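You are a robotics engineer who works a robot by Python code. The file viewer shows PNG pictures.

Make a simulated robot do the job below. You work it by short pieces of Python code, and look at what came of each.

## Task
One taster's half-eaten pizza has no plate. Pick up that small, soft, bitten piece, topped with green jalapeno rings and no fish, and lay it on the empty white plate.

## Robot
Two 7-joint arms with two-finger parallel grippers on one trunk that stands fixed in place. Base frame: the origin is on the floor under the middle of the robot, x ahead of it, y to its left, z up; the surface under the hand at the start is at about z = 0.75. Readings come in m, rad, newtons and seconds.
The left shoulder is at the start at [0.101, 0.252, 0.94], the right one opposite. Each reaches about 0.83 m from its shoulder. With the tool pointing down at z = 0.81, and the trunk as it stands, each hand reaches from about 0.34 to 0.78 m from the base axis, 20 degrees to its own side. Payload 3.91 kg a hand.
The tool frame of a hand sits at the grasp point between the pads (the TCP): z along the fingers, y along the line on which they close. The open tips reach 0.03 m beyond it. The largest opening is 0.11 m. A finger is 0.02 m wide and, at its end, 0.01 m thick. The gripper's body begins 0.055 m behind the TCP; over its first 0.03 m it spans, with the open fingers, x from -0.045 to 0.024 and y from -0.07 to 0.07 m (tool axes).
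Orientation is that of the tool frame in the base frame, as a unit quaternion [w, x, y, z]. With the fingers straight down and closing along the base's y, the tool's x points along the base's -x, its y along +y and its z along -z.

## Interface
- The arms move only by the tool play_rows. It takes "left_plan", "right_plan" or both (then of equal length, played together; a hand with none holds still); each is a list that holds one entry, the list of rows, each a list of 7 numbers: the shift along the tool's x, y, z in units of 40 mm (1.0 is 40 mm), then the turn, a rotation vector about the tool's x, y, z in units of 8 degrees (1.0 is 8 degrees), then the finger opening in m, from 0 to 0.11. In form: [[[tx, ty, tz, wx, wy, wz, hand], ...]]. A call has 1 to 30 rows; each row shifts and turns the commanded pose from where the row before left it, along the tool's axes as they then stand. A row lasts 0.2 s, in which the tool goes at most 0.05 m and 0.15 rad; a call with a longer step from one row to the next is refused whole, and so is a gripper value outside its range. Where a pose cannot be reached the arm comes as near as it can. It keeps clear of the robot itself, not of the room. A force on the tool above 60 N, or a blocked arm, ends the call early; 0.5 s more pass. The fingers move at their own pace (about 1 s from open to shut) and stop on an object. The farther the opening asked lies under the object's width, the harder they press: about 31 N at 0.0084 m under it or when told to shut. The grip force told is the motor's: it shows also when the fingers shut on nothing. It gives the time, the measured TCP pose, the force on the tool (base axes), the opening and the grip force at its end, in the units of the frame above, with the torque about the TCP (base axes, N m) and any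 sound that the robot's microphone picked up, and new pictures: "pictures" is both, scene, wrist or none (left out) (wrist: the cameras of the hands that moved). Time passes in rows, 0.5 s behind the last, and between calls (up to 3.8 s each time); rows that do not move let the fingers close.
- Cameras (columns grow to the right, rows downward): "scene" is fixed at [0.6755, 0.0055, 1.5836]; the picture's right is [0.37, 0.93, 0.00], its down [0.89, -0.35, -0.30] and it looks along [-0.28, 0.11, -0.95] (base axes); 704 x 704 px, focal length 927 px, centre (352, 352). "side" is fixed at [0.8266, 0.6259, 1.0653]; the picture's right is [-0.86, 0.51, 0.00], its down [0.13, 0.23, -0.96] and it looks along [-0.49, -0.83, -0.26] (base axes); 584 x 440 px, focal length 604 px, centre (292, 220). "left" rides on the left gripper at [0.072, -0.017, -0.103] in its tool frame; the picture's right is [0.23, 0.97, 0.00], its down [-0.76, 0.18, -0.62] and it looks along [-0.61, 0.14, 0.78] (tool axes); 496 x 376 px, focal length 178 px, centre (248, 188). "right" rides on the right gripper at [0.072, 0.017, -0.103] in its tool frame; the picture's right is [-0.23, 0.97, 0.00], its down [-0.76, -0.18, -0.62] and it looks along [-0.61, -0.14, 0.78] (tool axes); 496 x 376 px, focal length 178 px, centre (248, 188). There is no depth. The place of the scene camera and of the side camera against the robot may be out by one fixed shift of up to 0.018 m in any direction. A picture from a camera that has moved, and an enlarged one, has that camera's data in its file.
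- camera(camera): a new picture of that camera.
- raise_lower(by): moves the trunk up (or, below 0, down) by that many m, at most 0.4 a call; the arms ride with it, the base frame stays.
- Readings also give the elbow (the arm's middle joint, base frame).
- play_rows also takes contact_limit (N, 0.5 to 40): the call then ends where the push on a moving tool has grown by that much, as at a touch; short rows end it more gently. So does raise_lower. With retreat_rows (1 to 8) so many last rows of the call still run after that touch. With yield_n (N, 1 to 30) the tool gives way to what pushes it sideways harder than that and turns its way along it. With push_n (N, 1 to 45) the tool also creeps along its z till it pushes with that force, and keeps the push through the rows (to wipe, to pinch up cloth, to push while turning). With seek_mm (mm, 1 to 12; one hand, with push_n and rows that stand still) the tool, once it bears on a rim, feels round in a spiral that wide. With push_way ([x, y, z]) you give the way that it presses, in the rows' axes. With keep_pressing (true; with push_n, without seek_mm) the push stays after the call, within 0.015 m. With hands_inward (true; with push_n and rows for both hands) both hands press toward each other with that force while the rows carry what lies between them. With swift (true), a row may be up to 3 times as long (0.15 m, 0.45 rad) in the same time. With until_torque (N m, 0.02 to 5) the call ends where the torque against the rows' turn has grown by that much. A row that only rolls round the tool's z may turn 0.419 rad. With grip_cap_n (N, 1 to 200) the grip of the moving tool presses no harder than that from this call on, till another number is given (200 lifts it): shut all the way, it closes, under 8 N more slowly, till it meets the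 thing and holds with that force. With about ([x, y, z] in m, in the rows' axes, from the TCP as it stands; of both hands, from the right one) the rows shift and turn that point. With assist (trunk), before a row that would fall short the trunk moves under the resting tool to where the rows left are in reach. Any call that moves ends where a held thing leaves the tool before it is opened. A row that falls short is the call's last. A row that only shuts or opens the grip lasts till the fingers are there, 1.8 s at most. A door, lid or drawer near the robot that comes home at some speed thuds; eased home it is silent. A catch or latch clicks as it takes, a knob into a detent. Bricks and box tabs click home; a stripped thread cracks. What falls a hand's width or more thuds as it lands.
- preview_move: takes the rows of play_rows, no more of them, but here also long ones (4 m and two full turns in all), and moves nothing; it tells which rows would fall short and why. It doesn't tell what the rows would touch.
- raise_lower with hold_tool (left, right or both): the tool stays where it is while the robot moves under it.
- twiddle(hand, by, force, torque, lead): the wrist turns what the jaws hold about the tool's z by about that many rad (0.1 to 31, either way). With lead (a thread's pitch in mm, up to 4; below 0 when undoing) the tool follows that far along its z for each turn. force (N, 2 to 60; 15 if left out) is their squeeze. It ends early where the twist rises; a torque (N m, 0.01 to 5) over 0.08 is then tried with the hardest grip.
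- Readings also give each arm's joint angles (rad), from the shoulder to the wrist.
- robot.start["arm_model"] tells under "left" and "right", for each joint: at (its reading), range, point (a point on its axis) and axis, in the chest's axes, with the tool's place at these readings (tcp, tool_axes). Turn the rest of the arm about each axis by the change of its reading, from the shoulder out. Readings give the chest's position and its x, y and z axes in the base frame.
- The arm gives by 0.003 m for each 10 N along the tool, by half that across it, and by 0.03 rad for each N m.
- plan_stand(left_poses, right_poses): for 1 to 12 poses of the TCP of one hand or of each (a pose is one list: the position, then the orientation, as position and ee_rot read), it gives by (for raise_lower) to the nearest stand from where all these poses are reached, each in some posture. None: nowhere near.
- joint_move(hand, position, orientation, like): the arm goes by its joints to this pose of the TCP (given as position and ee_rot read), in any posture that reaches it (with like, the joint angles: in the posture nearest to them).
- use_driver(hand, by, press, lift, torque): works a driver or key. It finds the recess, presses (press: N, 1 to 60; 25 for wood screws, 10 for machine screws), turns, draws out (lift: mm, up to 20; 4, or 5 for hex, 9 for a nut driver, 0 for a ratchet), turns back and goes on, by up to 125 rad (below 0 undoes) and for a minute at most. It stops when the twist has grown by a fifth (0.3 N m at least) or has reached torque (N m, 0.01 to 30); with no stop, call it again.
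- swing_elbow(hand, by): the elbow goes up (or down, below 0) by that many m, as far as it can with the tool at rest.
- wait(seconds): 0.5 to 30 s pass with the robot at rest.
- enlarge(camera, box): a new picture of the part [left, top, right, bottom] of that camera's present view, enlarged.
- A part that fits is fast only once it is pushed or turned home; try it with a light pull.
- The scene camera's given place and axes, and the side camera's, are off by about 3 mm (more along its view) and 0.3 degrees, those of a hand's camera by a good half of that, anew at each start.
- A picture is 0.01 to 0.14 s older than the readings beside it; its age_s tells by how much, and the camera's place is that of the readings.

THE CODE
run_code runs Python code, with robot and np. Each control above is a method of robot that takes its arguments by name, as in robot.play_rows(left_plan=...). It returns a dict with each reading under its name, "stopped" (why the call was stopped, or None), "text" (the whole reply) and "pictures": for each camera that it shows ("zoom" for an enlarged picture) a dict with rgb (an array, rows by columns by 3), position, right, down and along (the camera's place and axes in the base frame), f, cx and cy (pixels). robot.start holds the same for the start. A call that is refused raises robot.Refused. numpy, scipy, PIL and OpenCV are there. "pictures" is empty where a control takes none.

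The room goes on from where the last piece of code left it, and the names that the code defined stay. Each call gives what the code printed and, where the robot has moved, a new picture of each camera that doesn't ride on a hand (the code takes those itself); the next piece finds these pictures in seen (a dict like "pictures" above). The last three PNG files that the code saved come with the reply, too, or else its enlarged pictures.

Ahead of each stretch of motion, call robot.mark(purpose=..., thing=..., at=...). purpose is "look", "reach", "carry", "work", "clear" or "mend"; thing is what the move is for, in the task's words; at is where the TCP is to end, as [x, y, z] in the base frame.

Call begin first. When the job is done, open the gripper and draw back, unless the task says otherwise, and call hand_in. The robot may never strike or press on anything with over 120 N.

Request:
begin()

```text
The code runs in /workdir/runs/start0.
time_s: 0.0
left_position: [0.4354, 0.2746, 1.0133]
left_ee_rot: [0.001, 0.001, 1.0, -0.001]
left_contact_force: [-0.7, 0.4, 0.2]
left_ft_torque: [0.01, -0.02, 0.01]
left_grip_width: 0.1099
left_grip_force: 0.1
left_joint angles: [2.801, 0.941, -1.421, 1.881, 2.105, -2.011, 1.087]
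left_elbow: [0.2865, 0.5043, 1.0599]
right_position: [0.5064, -0.1963, 1.0362]
right_ee_rot: [0.001, 0.0, 1.0, -0.001]
right_contact_force: [-0.1, -0.5, 0.5]
right_ft_torque: [-0.01, 0.02, 0.04]
right_grip_width: 0.1099
right_grip_force: 0.1
right_joint angles: [2.759, 0.623, -1.414, 1.55, -1.131, 2.011, -2.08]
right_elbow: [0.3491, -0.423, 1.0813]
trunk travel left (down, up): [-0.199, 0.315]
chest position: [0.0858, 0.0001, 0.9528]
chest axes: [[0.7771, -0.0003, -0.6294], [0.0004, 1.0, 0.0], [0.6294, -0.0003, 0.7771]]
at 0 s; pictures: scene, side
```

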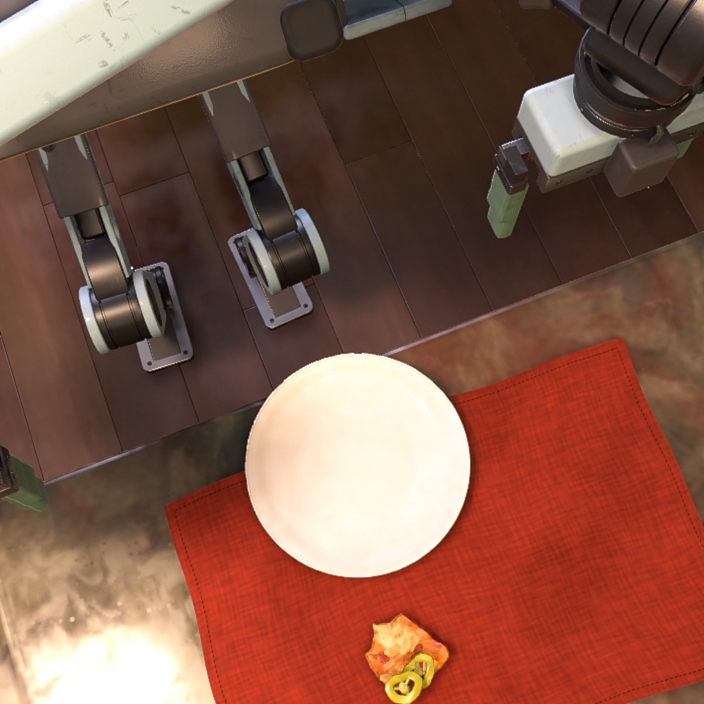

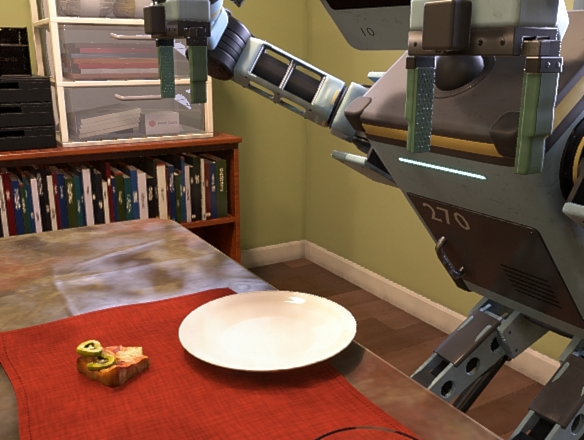

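```python
from PIL import Image
print(robot.start.keys())
print(robot.start['text'])
a=robot.enlarge(camera='scene',box=[345,590,465,704])
b=robot.enlarge(camera='side',box=[60,320,170,403])
print(a['text'],b['text'])
for n,r in (('a',a),('b',b)):
    p=r['pictures']['zoom']; print({k:v for k,v in p.items() if k!='rgb'},p['rgb'].shape)
    Image.fromarray(p['rgb']).save(n+'.png')
l=robot.camera(camera='left');r=robot.camera(camera='right')
Image.fromarray(np.hstack([l['pictures']['left']['rgb'],r['pictures']['right']['rgb']])).resize((1984,752)).save('w.png')
```

```text
dict_keys(['stopped', 'text', 'time_s', 'left_position', 'left_ee_rot', 'left_contact_force', 'left_ft_torque', 'left_grip_width', 'left_grip_force', 'left_joint angles', 'left_elbow', 'right_position', 'right_ee_rot', 'right_contact_force', 'right_ft_torque', 'right_grip_width', 'right_grip_force', 'right_joint angles', 'right_elbow', 'trunk travel left (down, up)', 'chest position', 'chest axes', 'pictures', 'arm_model'])
time_s: 0.0
left_position: [0.4354, 0.2746, 1.0133]
left_ee_rot: [0.001, 0.001, 1.0, -0.001]
left_contact_force: [-0.7, 0.4, 0.2]
left_ft_torque: [0.01, -0.02, 0.01]
left_grip_width: 0.1099
left_grip_force: 0.1
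left_joint angles: [2.801, 0.941, -1.421, 1.881, 2.105, -2.011, 1.087]
left_elbow: [0.2865, 0.5043, 1.0599]
right_position: [0.5064, -0.1963, 1.0362]
right_ee_rot: [0.001, 0.0, 1.0, -0.001]
right_contact_force: [-0.1, -0.5, 0.5]
right_ft_torque: [-0.01, 0.02, 0.04]
right_grip_width: 0.1099
right_grip_force: 0.1
right_joint angles: [2.759, 0.623, -1.414, 1.55, -1.131, 2.011, -2.08]
right_elbow: [0.3491, -0.423, 1.0813]
trunk travel left (down, up): [-0.199, 0.315]
chest position: [0.0858, 0.0001, 0.9528]
chest axes: [[0.7771, -0.0003, -0.6294], [0.0004, 1.0, 0.0], [0.6294, -0.0003, 0.7771]]
5.87 times; it has an f, cx and cy of its own 5.30 times; it has an f, cx and cy of its own
{'position': array([0.6755, 0.0055, 1.5836]), 'right': array([0.3692, 0.9293, 0.    ]), 'down': array([ 0.8863, -0.3522, -0.3007]), 'along': array([-0.2795,  0.111 , -0.9537]), 'f': 5438.8, 'cx': 41.1, 'cy': -1361.1, 'age_s': 0.081} (704, 704, 3)
{'position': array([0.8266, 0.6259, 1.0653]), 'right': array([-0.8615,  0.5078,  0.    ]), 'down': array([ 0.1333,  0.2261, -0.9649]), 'along': array([-0.49  , -0.8313, -0.2625]), 'f': 3204.3, 'cx': 1230.3, 'cy': -530.1, 'age_s': 0.105} (440, 584, 3)
at 0 s; pictures: a.png, b.png, w.png
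```

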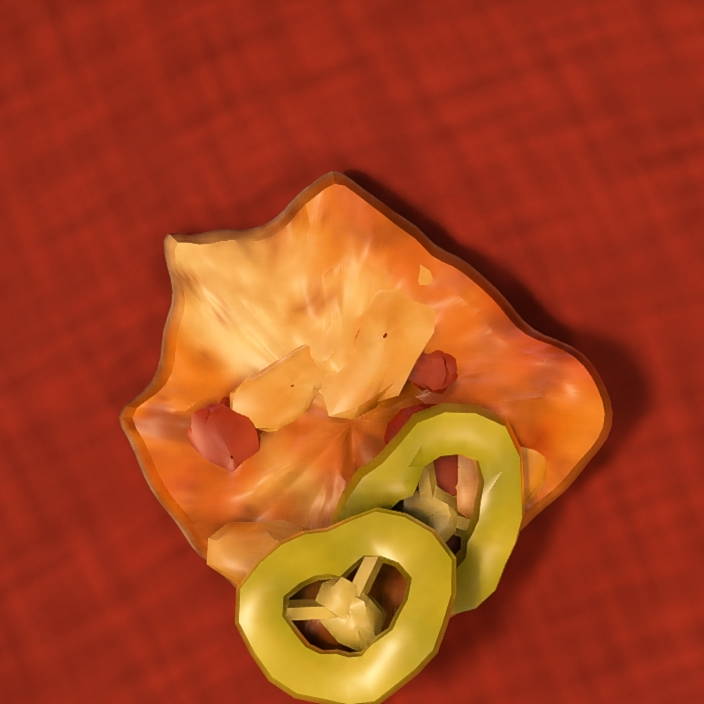

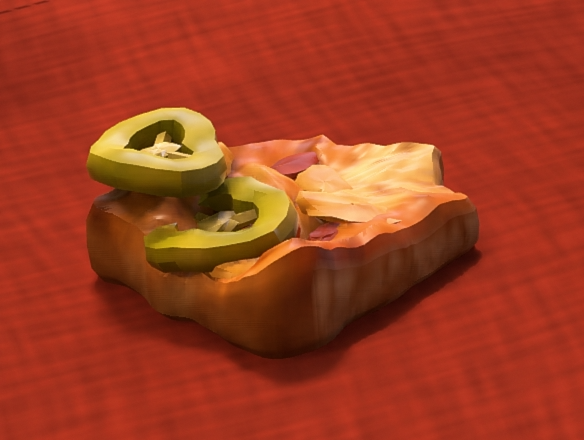

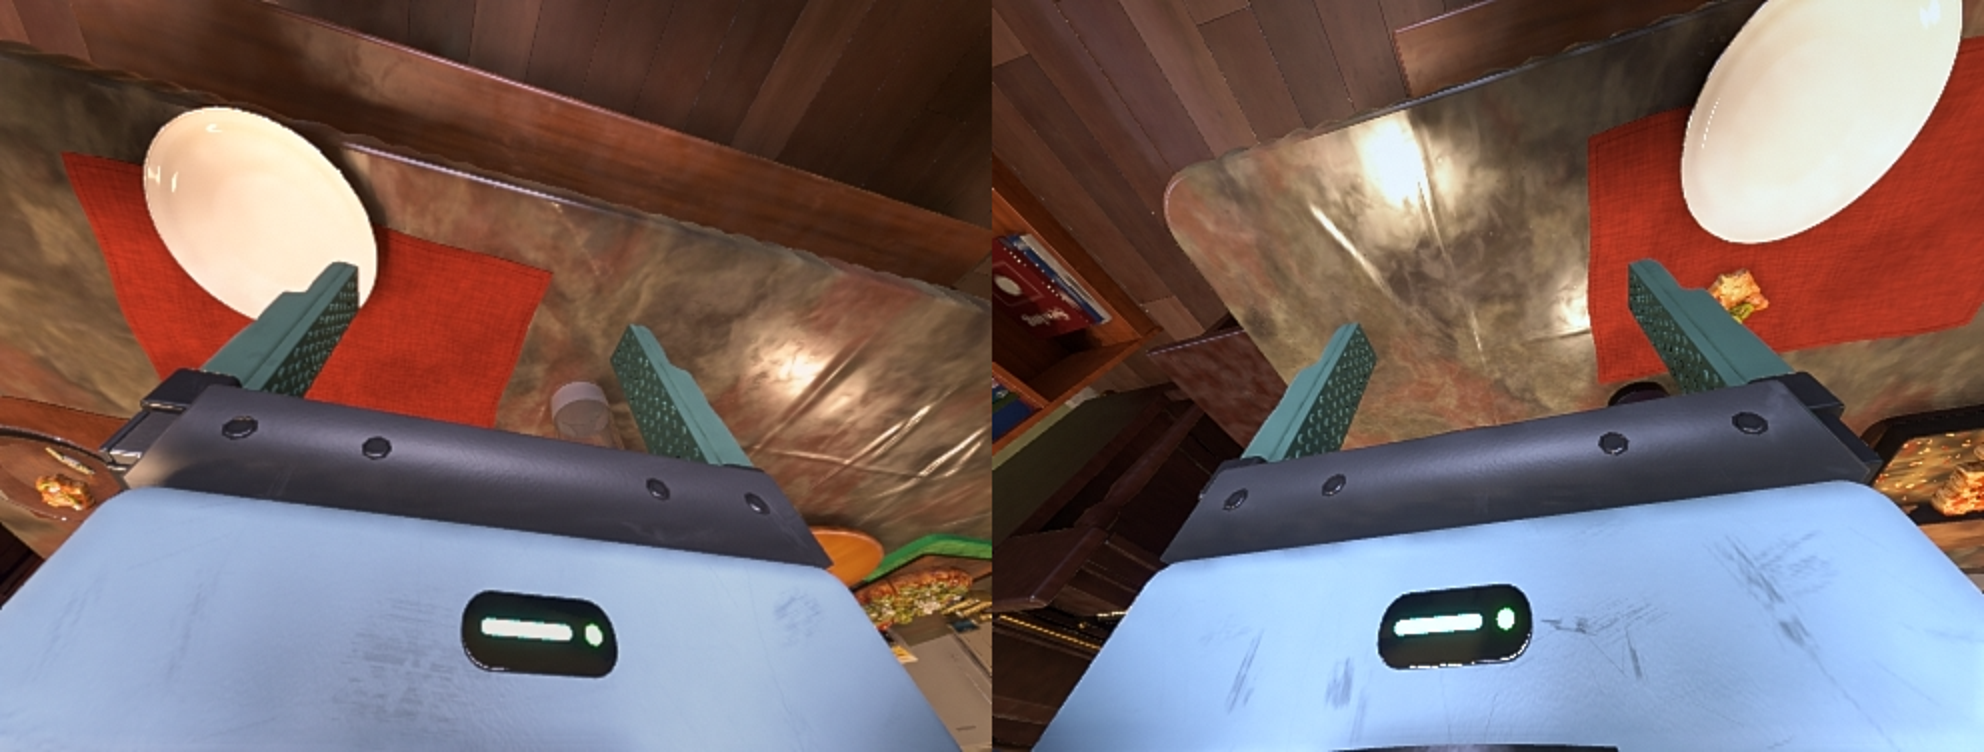

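```python
S=robot.start['pictures']['scene'];D=robot.start['pictures']['side']
A=a['pictures']['zoom'];B=b['pictures']['zoom']
L=l['pictures']['left'];R=r['pictures']['right']
for p in (L,R): print({k:v for k,v in p.items() if k!='rgb'})
def ray(p,u,v):
    d=np.array(p['along'])+np.array(p['right'])*(u-p['cx'])/p['f']+np.array(p['down'])*(v-p['cy'])/p['f']
    return np.array(p['position']),d/np.linalg.norm(d)
def onz(p,u,v,z):
    o,d=ray(p,u,v);return o+d*(z-o[2])/d[2]
def tri(*obs):
    M=np.zeros((3,3));c=np.zeros(3);rs=[ray(*o) for o in obs]
    for o,d in rs:
        P=np.eye(3)-np.outer(d,d);M+=P;c+=P@o
    x=np.linalg.solve(M,c)
    return x,[round(float(np.linalg.norm(np.cross(x-o,d))),4) for o,d in rs]
def proj(p,x):
    d=np.array(x)-p['position'];z=d@p['along']
    return np.array([p['cx']+p['f']*(d@p['right'])/z,p['cy']+p['f']*(d@p['down'])/z])
np.set_printoptions(precision=4,suppress=True)
print('ring top',tri((A,345,605),(B,162,148)))
print('ring2',tri((A,432,510),(B,225,218)))
print('pep1',tri((A,223,435),(B,296,162)))
print('pep2',tri((A,434,371),(B,324,231)))
print('corner top',tri((A,335,178),(B,468,197)))
print('corner 2',tri((A,170,240),(B,437,146)))
print('corner 3',tri((A,125,415),(B,324,137)))
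print('corner r',tri((A,600,400),(B,290,250)))
print('mat corner',tri((S,165,507),(D,229,288)))
print('mat corner RL',tri((R,(1589-992)/2,138/2),(L,63/2,152/2)),tri((S,165,507),(R,(1589-992)/2,138/2)))
print('mat corner 2',tri((S,622,338),(L,552/2,272/2)))
for z in (0.75,0.77):
  print(z,[onz(S,*q,z) for q in [(358,353),(358,577),(246,465),(470,465)]])
  print(z,[onz(D,*q,z) for q in [(179,333),(356,325),(270,291),(270,371)]])
c=robot.enlarge(camera='side',box=[165,260,375,418]);Image.fromarray(c['pictures']['zoom']['rgb']).save('c.png')
d=robot.enlarge(camera='right',box=[330,110,430,186]);Image.fromarray(d['pictures']['zoom']['rgb']).save('d.png')
e=robot.enlarge(camera='left',box=[0,200,100,276]);Image.fromarray(e['pictures']['zoom']['rgb']).save('e.png')
```

```text
{'position': array([0.363 , 0.2576, 1.1182]), 'right': array([-0.2265,  0.974 , -0.001 ]), 'down': array([0.7629, 0.1781, 0.6215]), 'along': array([ 0.6055,  0.1399, -0.7834]), 'f': 178.0, 'cx': 248.0, 'cy': 188.0, 'age_s': 0.072}
{'position': array([ 0.4345, -0.1799,  1.1399]), 'right': array([ 2.269e-01,  9.739e-01, -4.000e-04]), 'down': array([ 0.7612, -0.1772,  0.6238]), 'along': array([ 0.6074, -0.1418, -0.7816]), 'f': 178.0, 'cx': 248.0, 'cy': 188.0, 'age_s': 0.08}
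ring top (array([0.7202, 0.033 , 0.7752]), [0.0022, 0.0022])
ring2 (array([0.7133, 0.0498, 0.766 ]), [0.0025, 0.0025])
pep1 (array([0.6934, 0.0261, 0.762 ]), [0.0021, 0.0021])
pep2 (array([0.6964, 0.0576, 0.7623]), [0.0022, 0.0022])
corner top (array([0.6669, 0.0547, 0.7602]), [0.0018, 0.0018])
corner 2 (array([0.6657, 0.0292, 0.7597]), [0.0021, 0.0021])
corner 3 (array([0.6852, 0.0142, 0.7601]), [0.0026, 0.0026])
corner r (array([0.708 , 0.0776, 0.7709]), [0.0027, 0.0027])
mat corner (array([ 0.5016, -0.106 ,  0.7491]), [0.003, 0.003])
mat corner RL (array([ 0.4866, -0.099 ,  0.7565]), [0.0, 0.0]) (array([ 0.4956, -0.1019,  0.7388]), [0.0093, 0.0093])
mat corner 2 (array([0.5066, 0.3576, 0.7191]), [0.0003, 0.0003])
0.75 [array([0.4342, 0.1074, 0.75  ]), array([0.6251, 0.0311, 0.75  ]), array([ 0.4956, -0.0266,  0.75  ]), array([0.5707, 0.1624, 0.75  ])]
0.75 [array([ 0.6102, -0.0034,  0.75  ]), array([0.4175, 0.0847, 0.75  ]), array([ 0.455 , -0.0647,  0.75  ]), array([0.5603, 0.1292, 0.75  ])]
0.77 [array([0.44 , 0.105, 0.77 ]), array([0.6264, 0.0305, 0.77  ]), array([ 0.5   , -0.0259,  0.77  ]), array([0.5732, 0.1586, 0.77  ])]
0.77 [array([0.6239, 0.0365, 0.77  ]), array([0.4435, 0.1191, 0.77  ]), array([ 0.4786, -0.0209,  0.77  ]), array([0.5772, 0.1607, 0.77  ])]
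at 0 s; pictures: c.png, d.png, e.png
```

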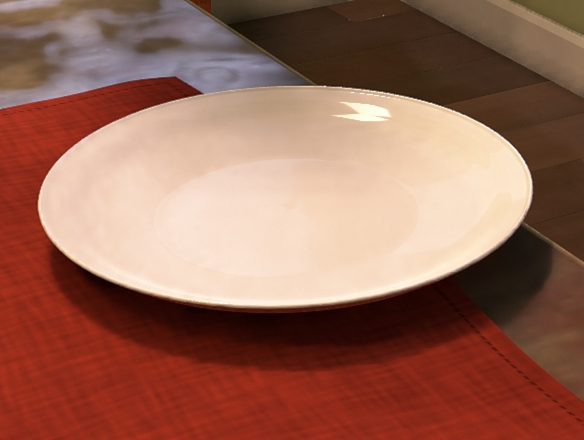

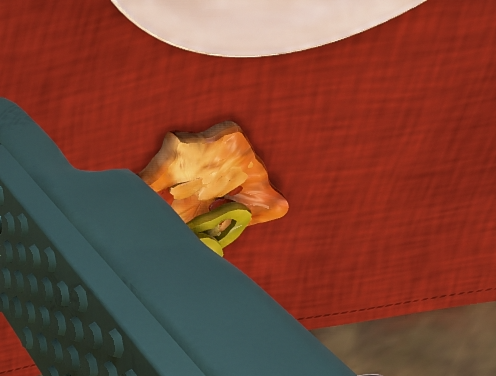

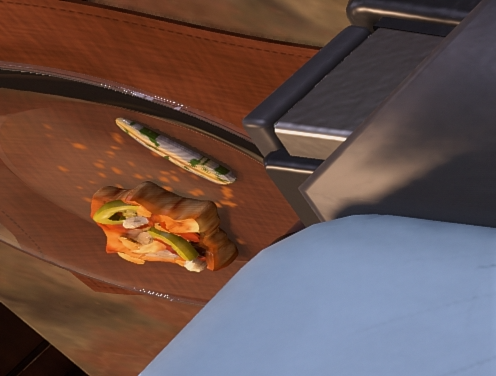

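```python
from PIL import ImageDraw
from scipy.spatial.transform import Rotation as Rot
def Rq(q): return Rot.from_quat([q[1],q[2],q[3],q[0]])
st=robot.start
def tips(h,s=st):
    p=np.array(s[h+'_position']);Rm=Rq(s[h+'_ee_rot']);w=s[h+'_grip_width']/2
    return [[p+Rm.apply([x,sg*y,0.03]) for x,y in ((-.01,w),(.01,w),(.01,w+.01),(-.01,w+.01))] for sg in (-1,1)]
def show(p,polys,name):
    im=Image.fromarray(p['rgb']);dr=ImageDraw.Draw(im)
    for P in polys:
        q=[tuple(proj(p,x)) for x in P];dr.line(q+[q[0]],fill=(0,255,255))
    im.save(name)
z1=robot.enlarge(camera='scene',box=[450,150,570,270])['pictures']['zoom']
z2=robot.enlarge(camera='side',box=[390,90,560,218])['pictures']['zoom']
z3=robot.enlarge(camera='side',box=[130,50,230,125])['pictures']['zoom']
show(z1,tips('left'),'z1.png');show(z2,tips('left'),'z2.png');show(z3,tips('right'),'z3.png')
```

```text
at 0 s; pictures: z1.png, z2.png, z3.png
```

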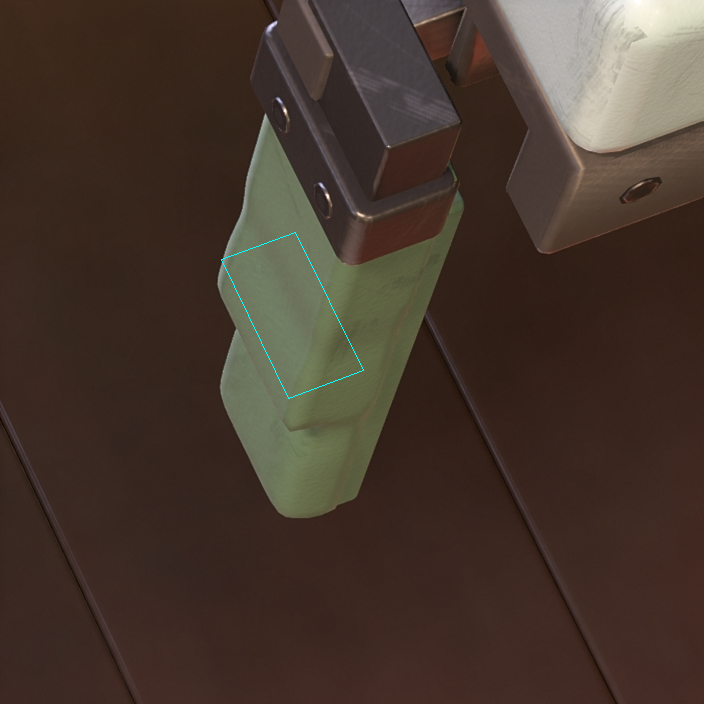

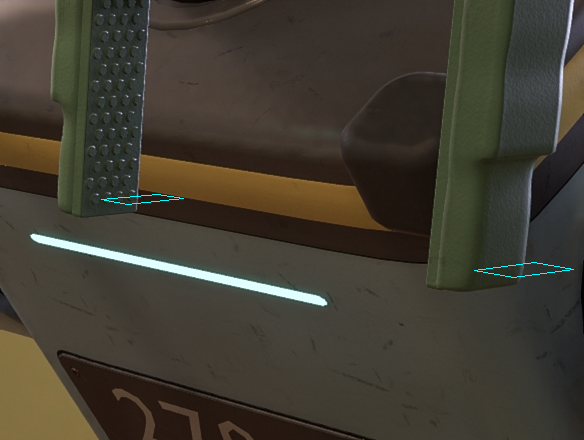

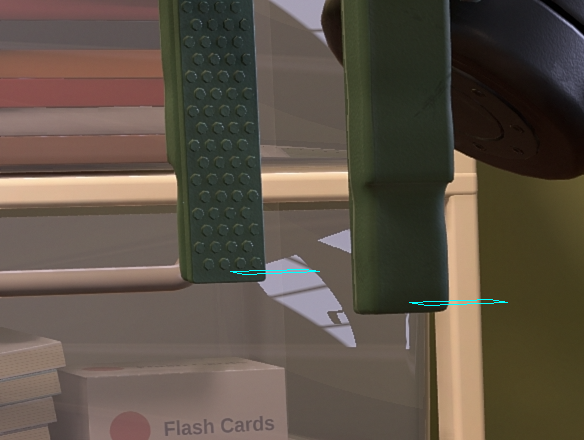

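```python
from scipy.optimize import least_squares
tl=[np.mean(t,0) for t in tips('left')];tr=[np.mean(t,0) for t in tips('right')]
obs=[(z1,tl[0],(-3,124)),(z2,tl[0],(-44,11)),(z2,tl[1],(-50,15)),(z3,tr[0],(-52,9)),(z3,tr[1],(-57,9))]
def res(s): return np.concatenate([(proj(p,x+s)-proj(p,x)-o)/p['f']*np.linalg.norm(x-p['position']) for p,x,o in obs])
so=least_squares(res,np.zeros(3));s=so.x;print(s,so.fun)
def fix(p): q=dict(p);q['position']=np.array(p['position'])-s;return q
A2,B2,S2,D2=map(fix,(A,B,S,D));C2=fix(c['pictures']['zoom']);Rz=d['pictures']['zoom']
F={'ringtop':((345,605),(162,148),None),'ring2':((432,510),(225,218),(222,228)),'pep2':((434,371),(324,231),(235,190)),'ctop':((335,178),(468,197),(233,126)),'c2':((170,240),(437,146),(172,135)),'cr':((600,400),(290,250),(285,205))}
for k,(u,v,w) in F.items():
    x,e_=tri((A2,*u),(B2,*v));print(k,x,e_,proj(Rz,x),w, tri((A2,*u),(B2,*v),(Rz,*w)) if w else '')
# base of piece in side view
for z in (0.74,0.745,0.75): print(z,[onz(B2,*q,z) for q in [(478,248),(400,298),(320,347),(275,358),(200,322),(150,305),(98,277)]])
out=[(335,172),(430,235),(530,325),(580,350),(611,410),(590,460),(525,525),(455,610),(400,670),(310,660),(240,590),(200,555),(150,490),(121,415),(160,370),(170,300),(166,237),(270,228)]
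O=np.array([onz(A2,*q,0.764) for q in out]);print(O)
# plate rim
rimS=[(358,353),(358,577),(246,465),(470,465)]
rimC=[(38,205),(533,190),(300,86),(280,309),(100,128),(450,108),(120,283),(450,272)]
def r2(v):
    return [np.linalg.norm(onz(p,*q,v[2])[:2]-v[:2])-v[3] for p,Q in ((S2,rimS),(C2,rimC)) for q in Q]
o=least_squares(r2,[.53,.07,.77,.1]);print(o.x,o.fun)
for z in (.75,.755,.76): print(onz(C2,287,216,z))
print(tri((S2,165,507),(D2,229,288)))
```

```text
[ 0.0123 -0.0045 -0.0026] [ 0.001  -0.0022 -0.0008 -0.     -0.0013 -0.0003  0.0002  0.0005 -0.0001
  0.0008]
ringtop [0.7079 0.0375 0.7778] [0.0022, 0.0022] [171.5657 267.4115] None 
ring2 [0.701  0.0543 0.7686] [0.0025, 0.0025] [201.8247 238.2249] (222, 228) (array([0.6996, 0.0576, 0.7701]), [0.0055, 0.0004, 0.0051])
pep2 [0.6842 0.0621 0.7649] [0.0022, 0.0022] [222.3991 199.6968] (235, 190) (array([0.6829, 0.0641, 0.7653]), [0.0042, 0.0006, 0.0039])
ctop [0.6546 0.0592 0.7628] [0.0018, 0.0018] [226.5002 140.2677] (233, 126) (array([0.6528, 0.0601, 0.7618]), [0.0037, 0.0011, 0.0041])
c2 [0.6534 0.0337 0.7623] [0.0021, 0.0021] [165.6612 149.5672] (172, 135) (array([0.6516, 0.0346, 0.7612]), [0.0042, 0.0012, 0.0043])
cr [0.6958 0.0821 0.7735] [0.0027, 0.0027] [273.915  221.5887] (285, 205) (array([0.6936, 0.0837, 0.7726]), [0.0053, 0.0013, 0.0054])
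0.74 [array([0.6458, 0.0393, 0.74  ]), array([0.6655, 0.051 , 0.74  ]), array([0.6844, 0.0615, 0.74  ]), array([0.6929, 0.0611, 0.74  ]), array([0.7022, 0.0401, 0.74  ]), array([0.7092, 0.0284, 0.74  ]), array([0.7158, 0.0118, 0.74  ])]
0.745 [array([0.6484, 0.0483, 0.745 ]), array([0.6678, 0.0599, 0.745 ]), array([0.6863, 0.0702, 0.745 ]), array([0.6948, 0.0698, 0.745 ]), array([0.7039, 0.0491, 0.745 ]), array([0.7108, 0.0376, 0.745 ]), array([0.7173, 0.0212, 0.745 ])]
0.75 [array([0.651 , 0.0573, 0.75  ]), array([0.6701, 0.0687, 0.75  ]), array([0.6883, 0.0789, 0.75  ]), array([0.6966, 0.0785, 0.75  ]), array([0.7056, 0.0581, 0.75  ]), array([0.7124, 0.0468, 0.75  ]), array([0.7188, 0.0306, 0.75  ])]
[[0.6555 0.059  0.764 ]
 [0.6688 0.0684 0.764 ]
 [0.6856 0.077  0.764 ]
 [0.6914 0.0823 0.764 ]
 [0.7006 0.0832 0.764 ]
 [0.7058 0.0777 0.764 ]
 [0.7104 0.0656 0.764 ]
 [0.7172 0.0518 0.764 ]
 [0.7217 0.0414 0.764 ]
 [0.7158 0.0301 0.764 ]
 [0.7035 0.0244 0.764 ]
 [0.697  0.0209 0.764 ]
 [0.6862 0.0175 0.764 ]
 [0.6752 0.0175 0.764 ]
 [0.6716 0.025  0.764 ]
 [0.6632 0.03   0.764 ]
 [0.6549 0.0327 0.764 ]
 [0.6593 0.0472 0.764 ]]
[0.5187 0.0734 0.7734 0.1009] [-0.0034  0.0021 -0.0012 -0.0019 -0.002  -0.      0.0017  0.0032 -0.0023
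  0.0037  0.0011 -0.001 ]
[0.5106 0.0603 0.75  ]
[0.5154 0.0692 0.755 ]
[0.5202 0.0782 0.76  ]
(array([ 0.4893, -0.1015,  0.7517]), [0.003, 0.003])
at 0 s; pictures: none, as the robot has not moved
```

```python
g=robot.enlarge(camera='right',box=[280,160,380,236])['pictures']['zoom'];Image.fromarray(g['rgb']).save('g.png')
for z in (.75,.8,.85,.9): print(onz(R,(1640-992)/2,385/2,z),onz(L,290,200,z))
def Ryaw(deg): return Rot.from_euler('z',deg,degrees=True)*Rot.from_euler('y',180,degrees=True)
def rows_from(p0,R0,poses):
    rows=[];p=np.array(p0,float);Rc=R0
    for q,Rn,w in poses:
        t=Rc.inv().apply(np.array(q)-p)/0.04;rv=np.degrees((Rc.inv()*Rn).as_rotvec())/8
        rows.append([*map(float,t),*map(float,rv),float(w)]);p=np.array(q,float);Rc=Rn
    return rows
def bez(P,t):
    P=[np.array(x,float) for x in P]
    while len(P)>1: P=[(1-t)*P[i]+t*P[i+1] for i in range(len(P)-1)]
    return P[0]
def path(P,R0,R1,w0,w1,n):
    out=[];rv=(R0.inv()*R1).as_rotvec()
    for i in range(1,n+1):
        t=i/n;t=t*t*(3-2*t);out.append((bez(P,t),R0*Rot.from_rotvec(rv*t),w0+(w1-w0)*t))
    return out
def q_of(Rm): x=Rm.as_quat();return [x[3],x[0],x[1],x[2]]
p0=np.array(st['right_position']);R0=Rq(st['right_ee_rot']);Rg=Ryaw(26)
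pre=np.array([0.686,0.049,0.85])
poses=path([p0,[0.60,-0.07,1.02],[0.686,0.049,0.95],pre],R0,Rg,0.11,0.085,14)
rows=rows_from(p0,R0,poses);print(np.abs(np.array(rows)).max(0),np.linalg.norm(np.array(rows)[:,:3],axis=1).max())
full=poses+[([0.686,0.049,0.783],Rg,.085),([0.686,0.049,0.85],Rg,.085),([0.519,0.073,0.85],Rg,.085),([0.519,0.073,0.787],Rg,.085),([0.519,0.073,0.92],Rg,.085)]
print(robot.preview_move(right_plan=[rows_from(p0,R0,full)])['text'])
```

```text
[ 0.8028 -0.0427  0.75  ] [0.6626 0.4471 0.75  ]
[ 0.7556 -0.0603  0.8   ] [0.6219 0.4214 0.8   ]
[ 0.7083 -0.0779  0.85  ] [0.5812 0.3956 0.85  ]
[ 0.6611 -0.0955  0.9   ] [0.5405 0.3699 0.9   ]
[0.7089 0.755  0.5868 0.0018 0.0012 0.3458 0.1096] 1.0949393302216044
right hand would fall short: row 8, 9, 10, 11, 12, 13, 14, 15, 16, 17 (row 8: the arm would meet the robot's body; short by 0.005 m and 0.0 rad; another posture of the arm reaches the last pose; with assist the robot looks for a place from which the rows are in reach)
at 0 s; pictures: scene, side, g.png
```

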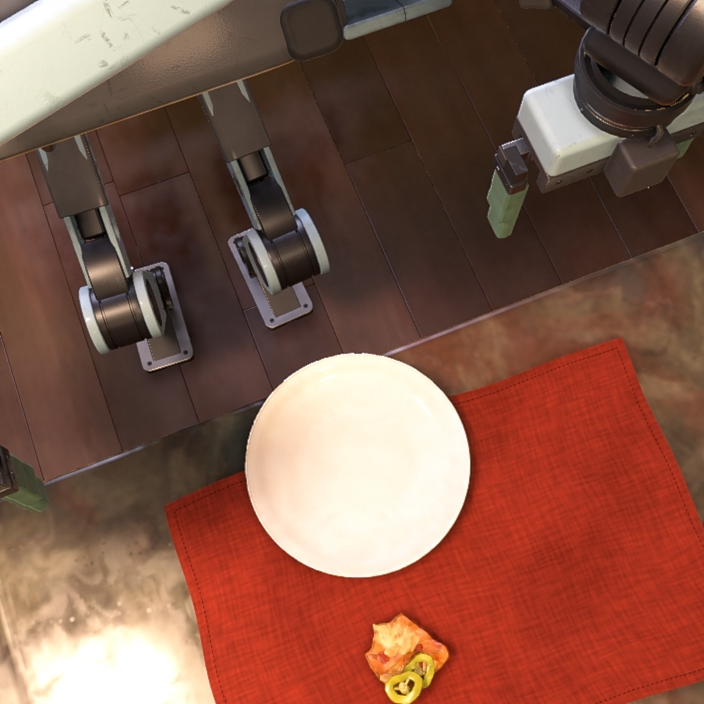

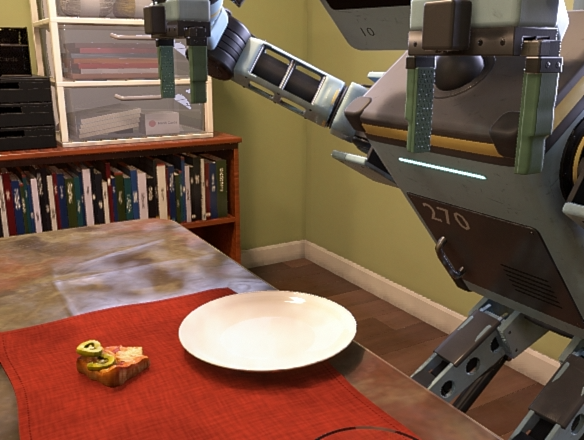

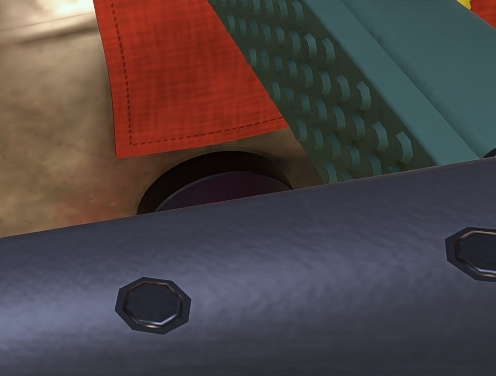

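```python
p0=np.array(st['left_position']);R0=Rq(st['left_ee_rot'])
poses=path([p0,[0.56,0.16,1.0],[0.686,0.049,0.95],pre],R0,Rg,0.11,0.085,14)
rows=rows_from(p0,R0,poses);print(np.linalg.norm(np.array(rows)[:,:3],axis=1).max())
for yw in (26,10,0,-20):
    Rp=Ryaw(yw)
    full=poses+[([0.686,0.049,0.783],Rg,.085),([0.686,0.049,0.85],Rg,.085),([0.519,0.073,0.85],Rp,.085),([0.519,0.073,0.787],Rp,.085),([0.519,0.073,0.87],Rp,.085),([0.48,0.18,0.96],Rp,.085)]
    print(yw,robot.preview_move(left_plan=[rows_from(p0,R0,full)])['text'])
```

```text
1.178144994726668
26 every row is in reach
10 every row is in reach
0 every row is in reach
-20 every row is in reach
at 0 s; pictures: scene, side
```

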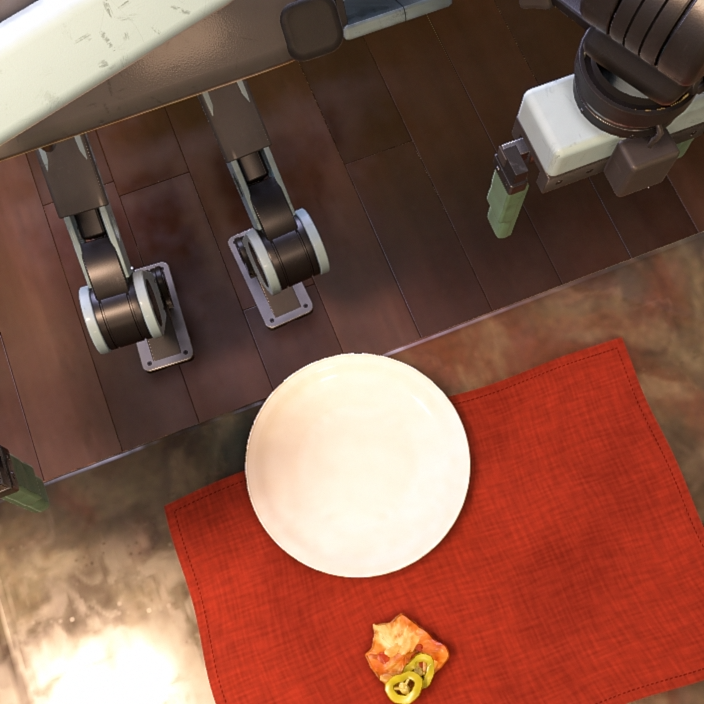

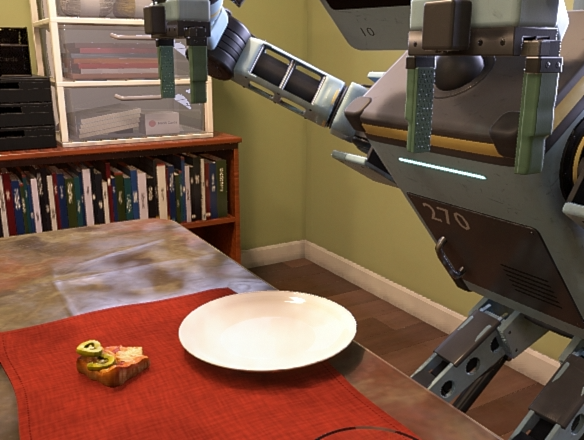

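```python
pre=np.array([0.686,0.049,0.84])
poses=path([p0,[0.56,0.16,1.0],[0.686,0.049,0.95],pre],R0,Rg,0.11,0.085,14)
robot.mark(purpose='reach',thing='half-eaten pizza piece with jalapeno rings',at=[0.686,0.049,0.784])
m=robot.play_rows(left_plan=[rows_from(p0,R0,poses)],pictures='wrist');print(m['text'])
W=m['pictures']['left']
Image.fromarray(W['rgb']).resize((992,752)).save('w.png')
u,v=proj(W,[0.686,0.049,0.765]);print(u,v)
Wz=robot.enlarge(camera='left',box=[int(u-70),int(v-53),int(u+70),int(v+53)])['pictures']['zoom']
show(Wz,[O],'wz.png')
Dz=fix(robot.enlarge(camera='side',box=[20,250,220,400])['pictures']['zoom'])
show(Dz,tips('left',m),'dz.png')
```

```text
time_s: 3.1
left_position: [0.6872, 0.0507, 0.8385]
left_ee_rot: [-0.002, -0.225, 0.974, 0.003]
left_contact_force: [0.2, 0.5, -0.1]
left_ft_torque: [0.02, 0.0, -0.05]
left_grip_width: 0.0849
left_grip_force: 0.1
left_joint angles: [2.429, -0.03, -1.662, 0.627, 1.754, -1.667, 1.11]
left_elbow: [0.4287, 0.2128, 0.9985]
right_position: [0.5063, -0.1961, 1.0362]
right_ee_rot: [0.001, -0.001, 1.0, -0.001]
right_contact_force: [0.2, 0.7, -0.4]
right_ft_torque: [-0.02, 0.0, 0.03]
right_grip_width: 0.1099
right_grip_force: 0.1
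right_joint angles: [2.759, 0.623, -1.412, 1.552, -1.131, 2.011, -2.08]
right_elbow: [0.3491, -0.423, 1.0813]
left joints allow a turn about the tool's z of: [4.014, -1.92]
trunk travel left (down, up): [-0.199, 0.315]
chest position: [0.0856, 0.0003, 0.953]
chest axes: [[0.7773, -0.0002, -0.6292], [0.0, 1.0, -0.0002], [0.6292, 0.0001, 0.7773]]
246.03171862129088 137.28254317858335
at 3 s; pictures: scene, side, w.png, wz.png, dz.png
```

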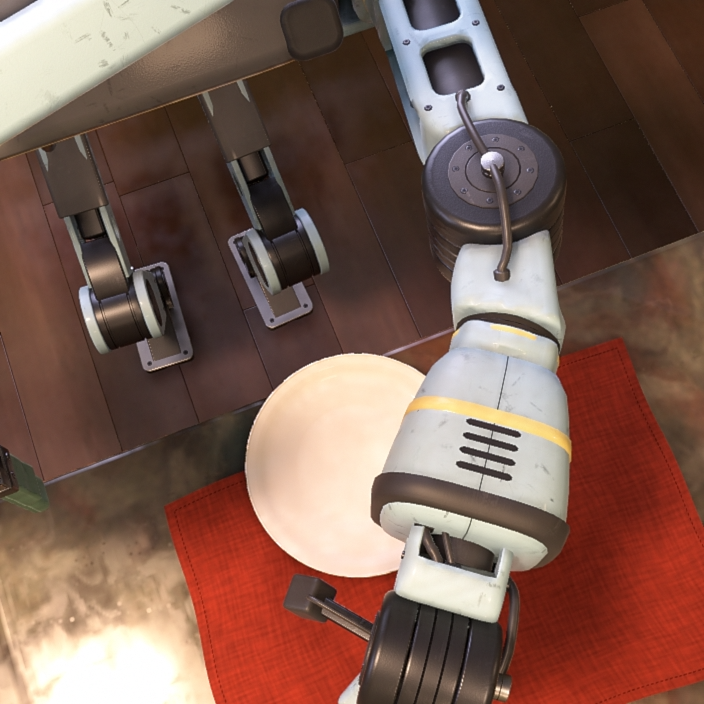

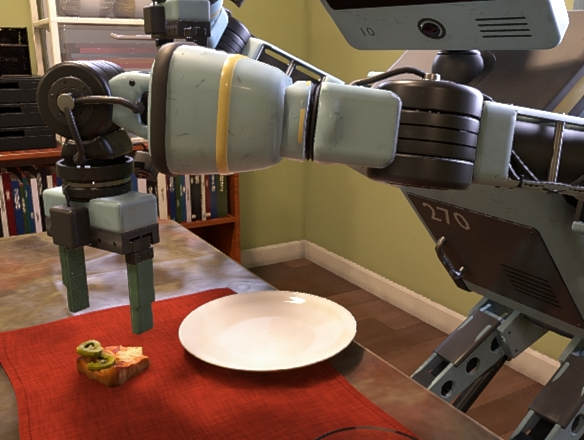

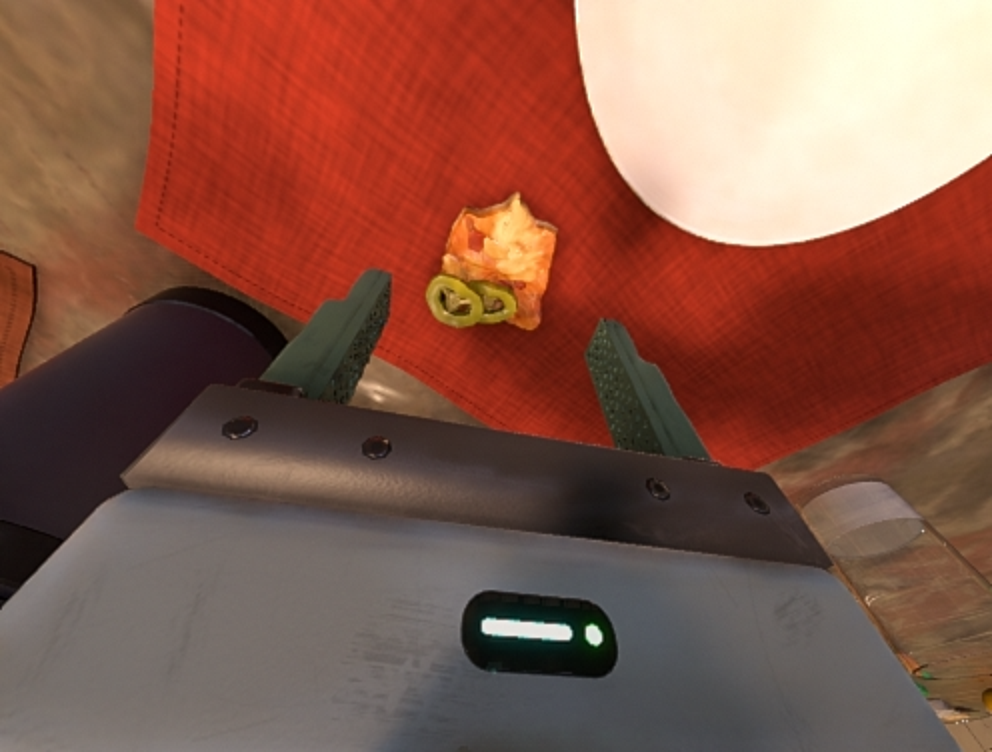

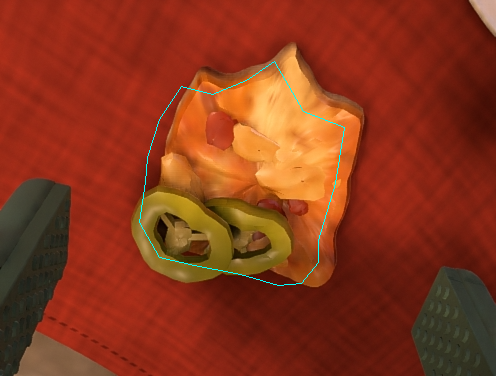

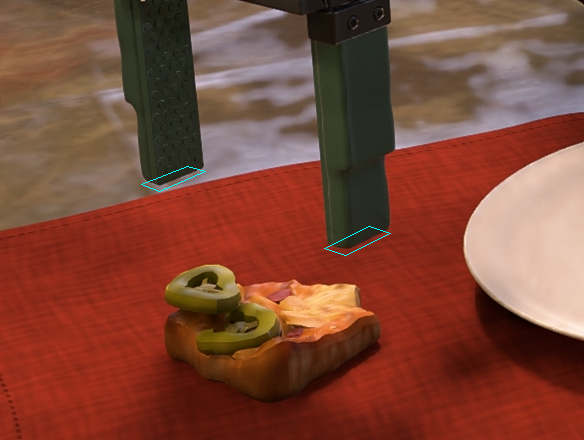

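```python
F={'ringtop':((345,605),(162,148),(178,235)),'ring2':((432,510),(225,218),(243,243)),'pep1':((223,435),(296,162),(220,129)),'pep2':((434,371),(324,231),(297,207)),'ctop':((335,178),(468,197),(361,116)),'c2':((170,240),(437,146),(293,50)),'c3':((125,415),(324,137),(200,78))}
for k,(u,v,w) in F.items():
    print(k,tri((B2,*v),(Wz,*w)),tri((A2,*u),(B2,*v),(Wz,*w)))
pc=np.array(m['left_position']);Rc=Rq(m['left_ee_rot'])
ow=[(364,115,.763),(358,160,.765),(345,210,.767),(336,250,.77),(330,280,.77),(305,286,.77),(275,272,.765),(200,75,.763),(175,118,.763),(163,155,.765),(160,185,.765),(132,225,.778),(293,46,.762)]
for u,v,z in ow:
    x=onz(Wz,u,v,z);print(x,Rc.inv().apply(x-pc))
Wf=robot.enlarge(camera='left',box=[160,80,340,216])['pictures']['zoom'];show(Wf,tips('left',m),'wf.png')
print([onz(W,u/2,v/2,.75) for u,v in [(130,310),(190,287),(250,305),(285,340)]])
rimW=[(575/2,10/2),(590/2,130/2),(640/2,203/2),(750/2,246/2),(880/2,217/2),(985/2,160/2)]
def r3(v):
    return [np.linalg.norm(onz(p,*q,v[2])[:2]-v[:2])-v[3] for p,Q in ((W,rimW),(C2,rimC)) for q in Q]
o=least_squares(r3,[.53,.07,.77,.1]);print(o.x,o.fun)
```

```text
ringtop (array([0.7056, 0.0386, 0.7778]), [0.0003, 0.0003]) (array([0.7072, 0.038 , 0.7774]), [0.003, 0.0014, 0.0018])
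ring2 (array([0.6989, 0.0572, 0.7697]), [0.0001, 0.0001]) (array([0.7004, 0.0557, 0.7692]), [0.0036, 0.0016, 0.0022])
pep1 (array([0.6784, 0.0318, 0.7647]), [0.0009, 0.0009]) (array([0.68  , 0.0312, 0.7642]), [0.0034, 0.001, 0.0026])
pep2 (array([0.6817, 0.0637, 0.7652]), [0.0006, 0.0006]) (array([0.6832, 0.0629, 0.7649]), [0.0033, 0.0011, 0.0023])
ctop (array([0.6517, 0.0603, 0.763 ]), [0.0013, 0.0013]) (array([0.6532, 0.0598, 0.7628]), [0.0032, 0.0003, 0.0029])
c2 (array([0.6507, 0.0348, 0.7624]), [0.0008, 0.0008]) (array([0.6523, 0.0342, 0.7622]), [0.0034, 0.0009, 0.0025])
c3 (array([0.6706, 0.0201, 0.7631]), [0.0, 0.0]) (array([0.6722, 0.0193, 0.7626]), [0.0035, 0.0018, 0.0017])
[0.6497 0.0611 0.763 ] [0.0289 0.0253 0.0757]
[0.6594 0.0681 0.765 ] [0.0172 0.0273 0.0737]
[0.6722 0.075  0.767 ] [0.0026 0.028  0.0717]
[0.6826 0.0808 0.77  ] [-0.0093  0.0286  0.0687]
[0.6915 0.0867 0.77  ] [-0.0198  0.03    0.0687]
[0.6981 0.082  0.77  ] [-0.0237  0.0229  0.0686]
[0.7023 0.0732 0.765 ] [-0.0236  0.0131  0.0735]
[0.67   0.0197 0.763 ] [ 0.0289 -0.0209  0.0754]
[0.6834 0.0208 0.763 ] [ 0.0163 -0.0257  0.0754]
[0.6934 0.0238 0.765 ] [ 0.006  -0.0274  0.0733]
[0.7013 0.0281 0.765 ] [-0.003  -0.027   0.0733]
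[0.7108 0.0267 0.778 ] [-0.0108 -0.0324  0.0603]
[0.6492 0.0345 0.762 ] [0.0411 0.0016 0.0766]
[array([ 0.8452, -0.1024,  0.75  ]), array([ 0.8063, -0.0778,  0.75  ]), array([ 0.7966, -0.0476,  0.75  ]), array([ 0.8083, -0.0229,  0.75  ])]
[0.5159 0.0729 0.7727 0.1013] [-0.002   0.0007 -0.0008 -0.0017 -0.0007  0.0014 -0.     -0.0024  0.0012
  0.0032 -0.0008  0.0018  0.0023 -0.0023]
at 3 s; pictures: wf.png
```

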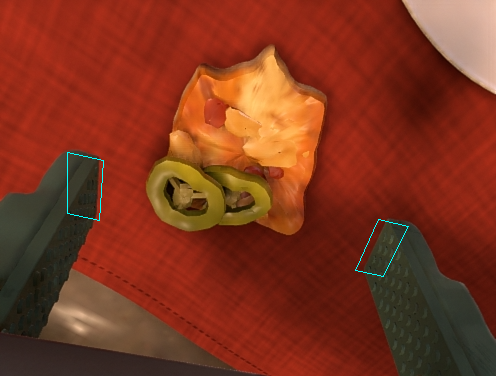

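```python
gp=pc+Rc.apply([0.002,0.0,0]);gp[2]=0.784;print(gp)
robot.mark(purpose='reach',thing='half-eaten pizza piece with jalapeno rings',at=[float(x) for x in gp])
poses=path([pc,gp],Rc,Rc,0.085,0.085,5)
m=robot.play_rows(left_plan=[rows_from(pc,Rc,poses)],contact_limit=5);print(m['stopped'],m['left_position'],m['left_contact_force'])
if not m['stopped']:
    m=robot.play_rows(left_plan=[[[0,0,0,0,0,0,0.0]]*3],grip_cap_n=4,pictures='wrist');print(m['text'])
Wf=robot.enlarge(camera='left',box=[160,80,340,216])['pictures']['zoom'];show(Wf,[],'wf.png')
Dz=fix(robot.enlarge(camera='side',box=[40,290,200,410])['pictures']['zoom']);show(Dz,[],'dz.png')
```

```text
[0.6854 0.0498 0.784 ]
None [0.6855, 0.0497, 0.7849] [0.1, 0.7, -0.2]
time_s: 9.2
left_position: [0.6855, 0.0496, 0.7849]
left_ee_rot: [-0.001, -0.224, 0.975, 0.003]
left_contact_force: [-0.8, 1.1, 0.2]
left_mean force: [-0.09, 0.01, -0.01]
left_ft_torque: [-0.02, -0.04, 0.01]
left_grip_width: 0.042
left_grip_force: 1.8
left_joint angles: [2.344, 0.007, -1.665, 0.716, 1.703, -1.587, 1.157]
left_elbow: [0.4374, 0.2227, 0.9675]
right_position: [0.5064, -0.1963, 1.0362]
right_ee_rot: [0.001, 0.0, 1.0, -0.001]
right_contact_force: [-0.5, 0.0, -0.5]
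right_mean force: [-0.02, 0.17, 0.0]
right_ft_torque: [0.01, -0.02, 0.0]
right_grip_width: 0.1099
right_grip_force: 0.1
right_joint angles: [2.759, 0.623, -1.412, 1.552, -1.131, 2.011, -2.079]
right_elbow: [0.3491, -0.423, 1.0813]
left joints allow a turn about the tool's z of: [4.014, -1.745]
trunk travel left (down, up): [-0.199, 0.315]
chest position: [0.0857, 0.0001, 0.953]
chest axes: [[0.7772, 0.0, -0.6293], [0.0, 1.0, 0.0], [0.6293, 0.0, 0.7772]]
at 9 s; pictures: scene, side, wf.png, dz.png
```

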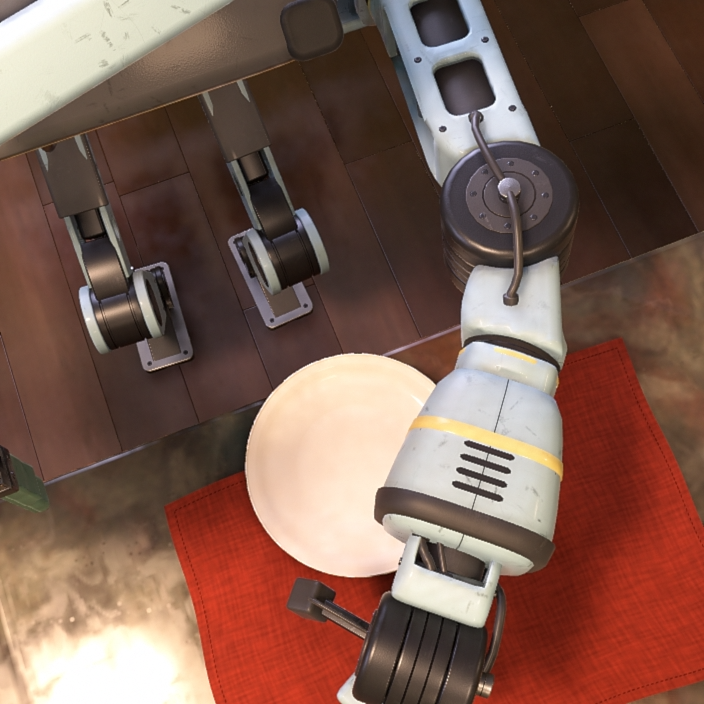

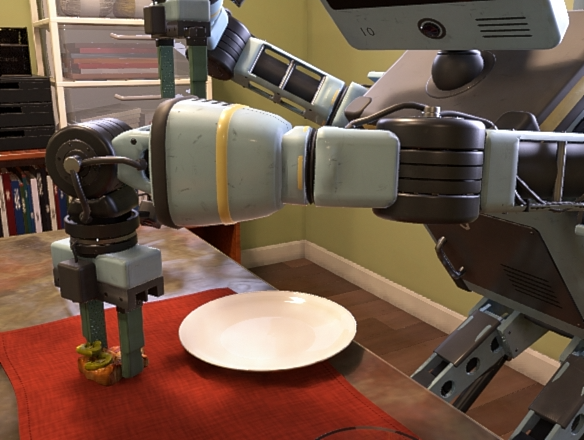

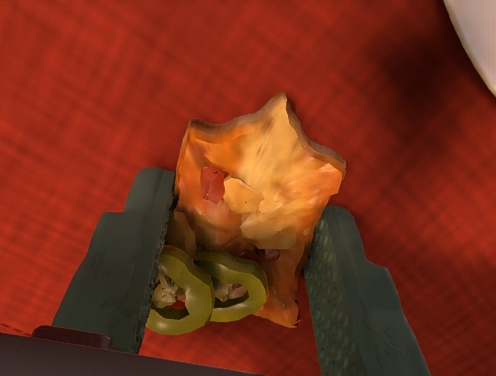

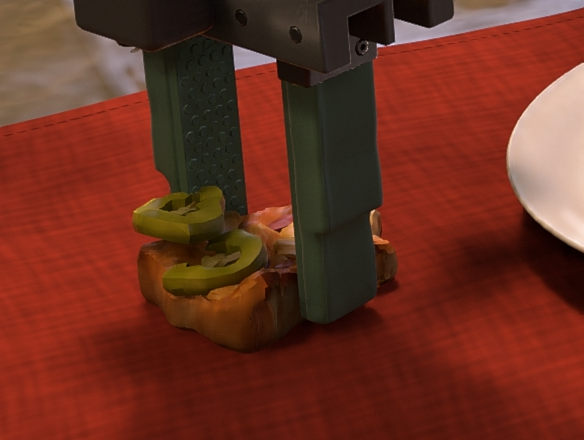

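```python
pc=np.array(m['left_position']);Rc=Rq(m['left_ee_rot'])
robot.mark(purpose='carry',thing='half-eaten pizza piece with jalapeno rings',at=[0.519,0.074,0.792])
up=pc+[-0.006,0.001,0.045]
poses=path([pc,pc+[0,0,0.03],up],Rc,Rc,0.041,0.041,5)
m=robot.play_rows(left_plan=[rows_from(pc,Rc,poses)],pictures='wrist')
def brief(m): print('\n'.join(x for x in m['text'].split('\n') if not x.startswith(('right','chest','trunk'))),m['stopped'])
brief(m)
Wf=robot.enlarge(camera='left',box=[160,80,340,216])['pictures']['zoom'];show(Wf,[],'wf.png')
Dz=fix(robot.enlarge(camera='side',box=[40,270,200,390])['pictures']['zoom']);show(Dz,[],'dz.png')
```

```text
time_s: 10.1
left_position: [0.6851, 0.0489, 0.806]
left_ee_rot: [-0.002, -0.224, 0.975, 0.002]
left_contact_force: [-0.3, 1.3, 0.0]
left_ft_torque: [-0.04, -0.01, 0.01]
left_grip_width: 0.0427
left_grip_force: 1.9
left_joint angles: [2.374, 0.005, -1.646, 0.709, 1.707, -1.621, 1.155]
left_elbow: [0.4339, 0.2241, 0.9808]
left joints allow a turn about the tool's z of: [4.014, -1.745]
stopped in row 3 (left hand): the held thing left the tool; the commanded pose is now the measured one stopped in row 3 (left hand): the held thing left the tool; the commanded pose is now the measured one
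at 10 s; pictures: scene, side, wf.png, dz.png
```

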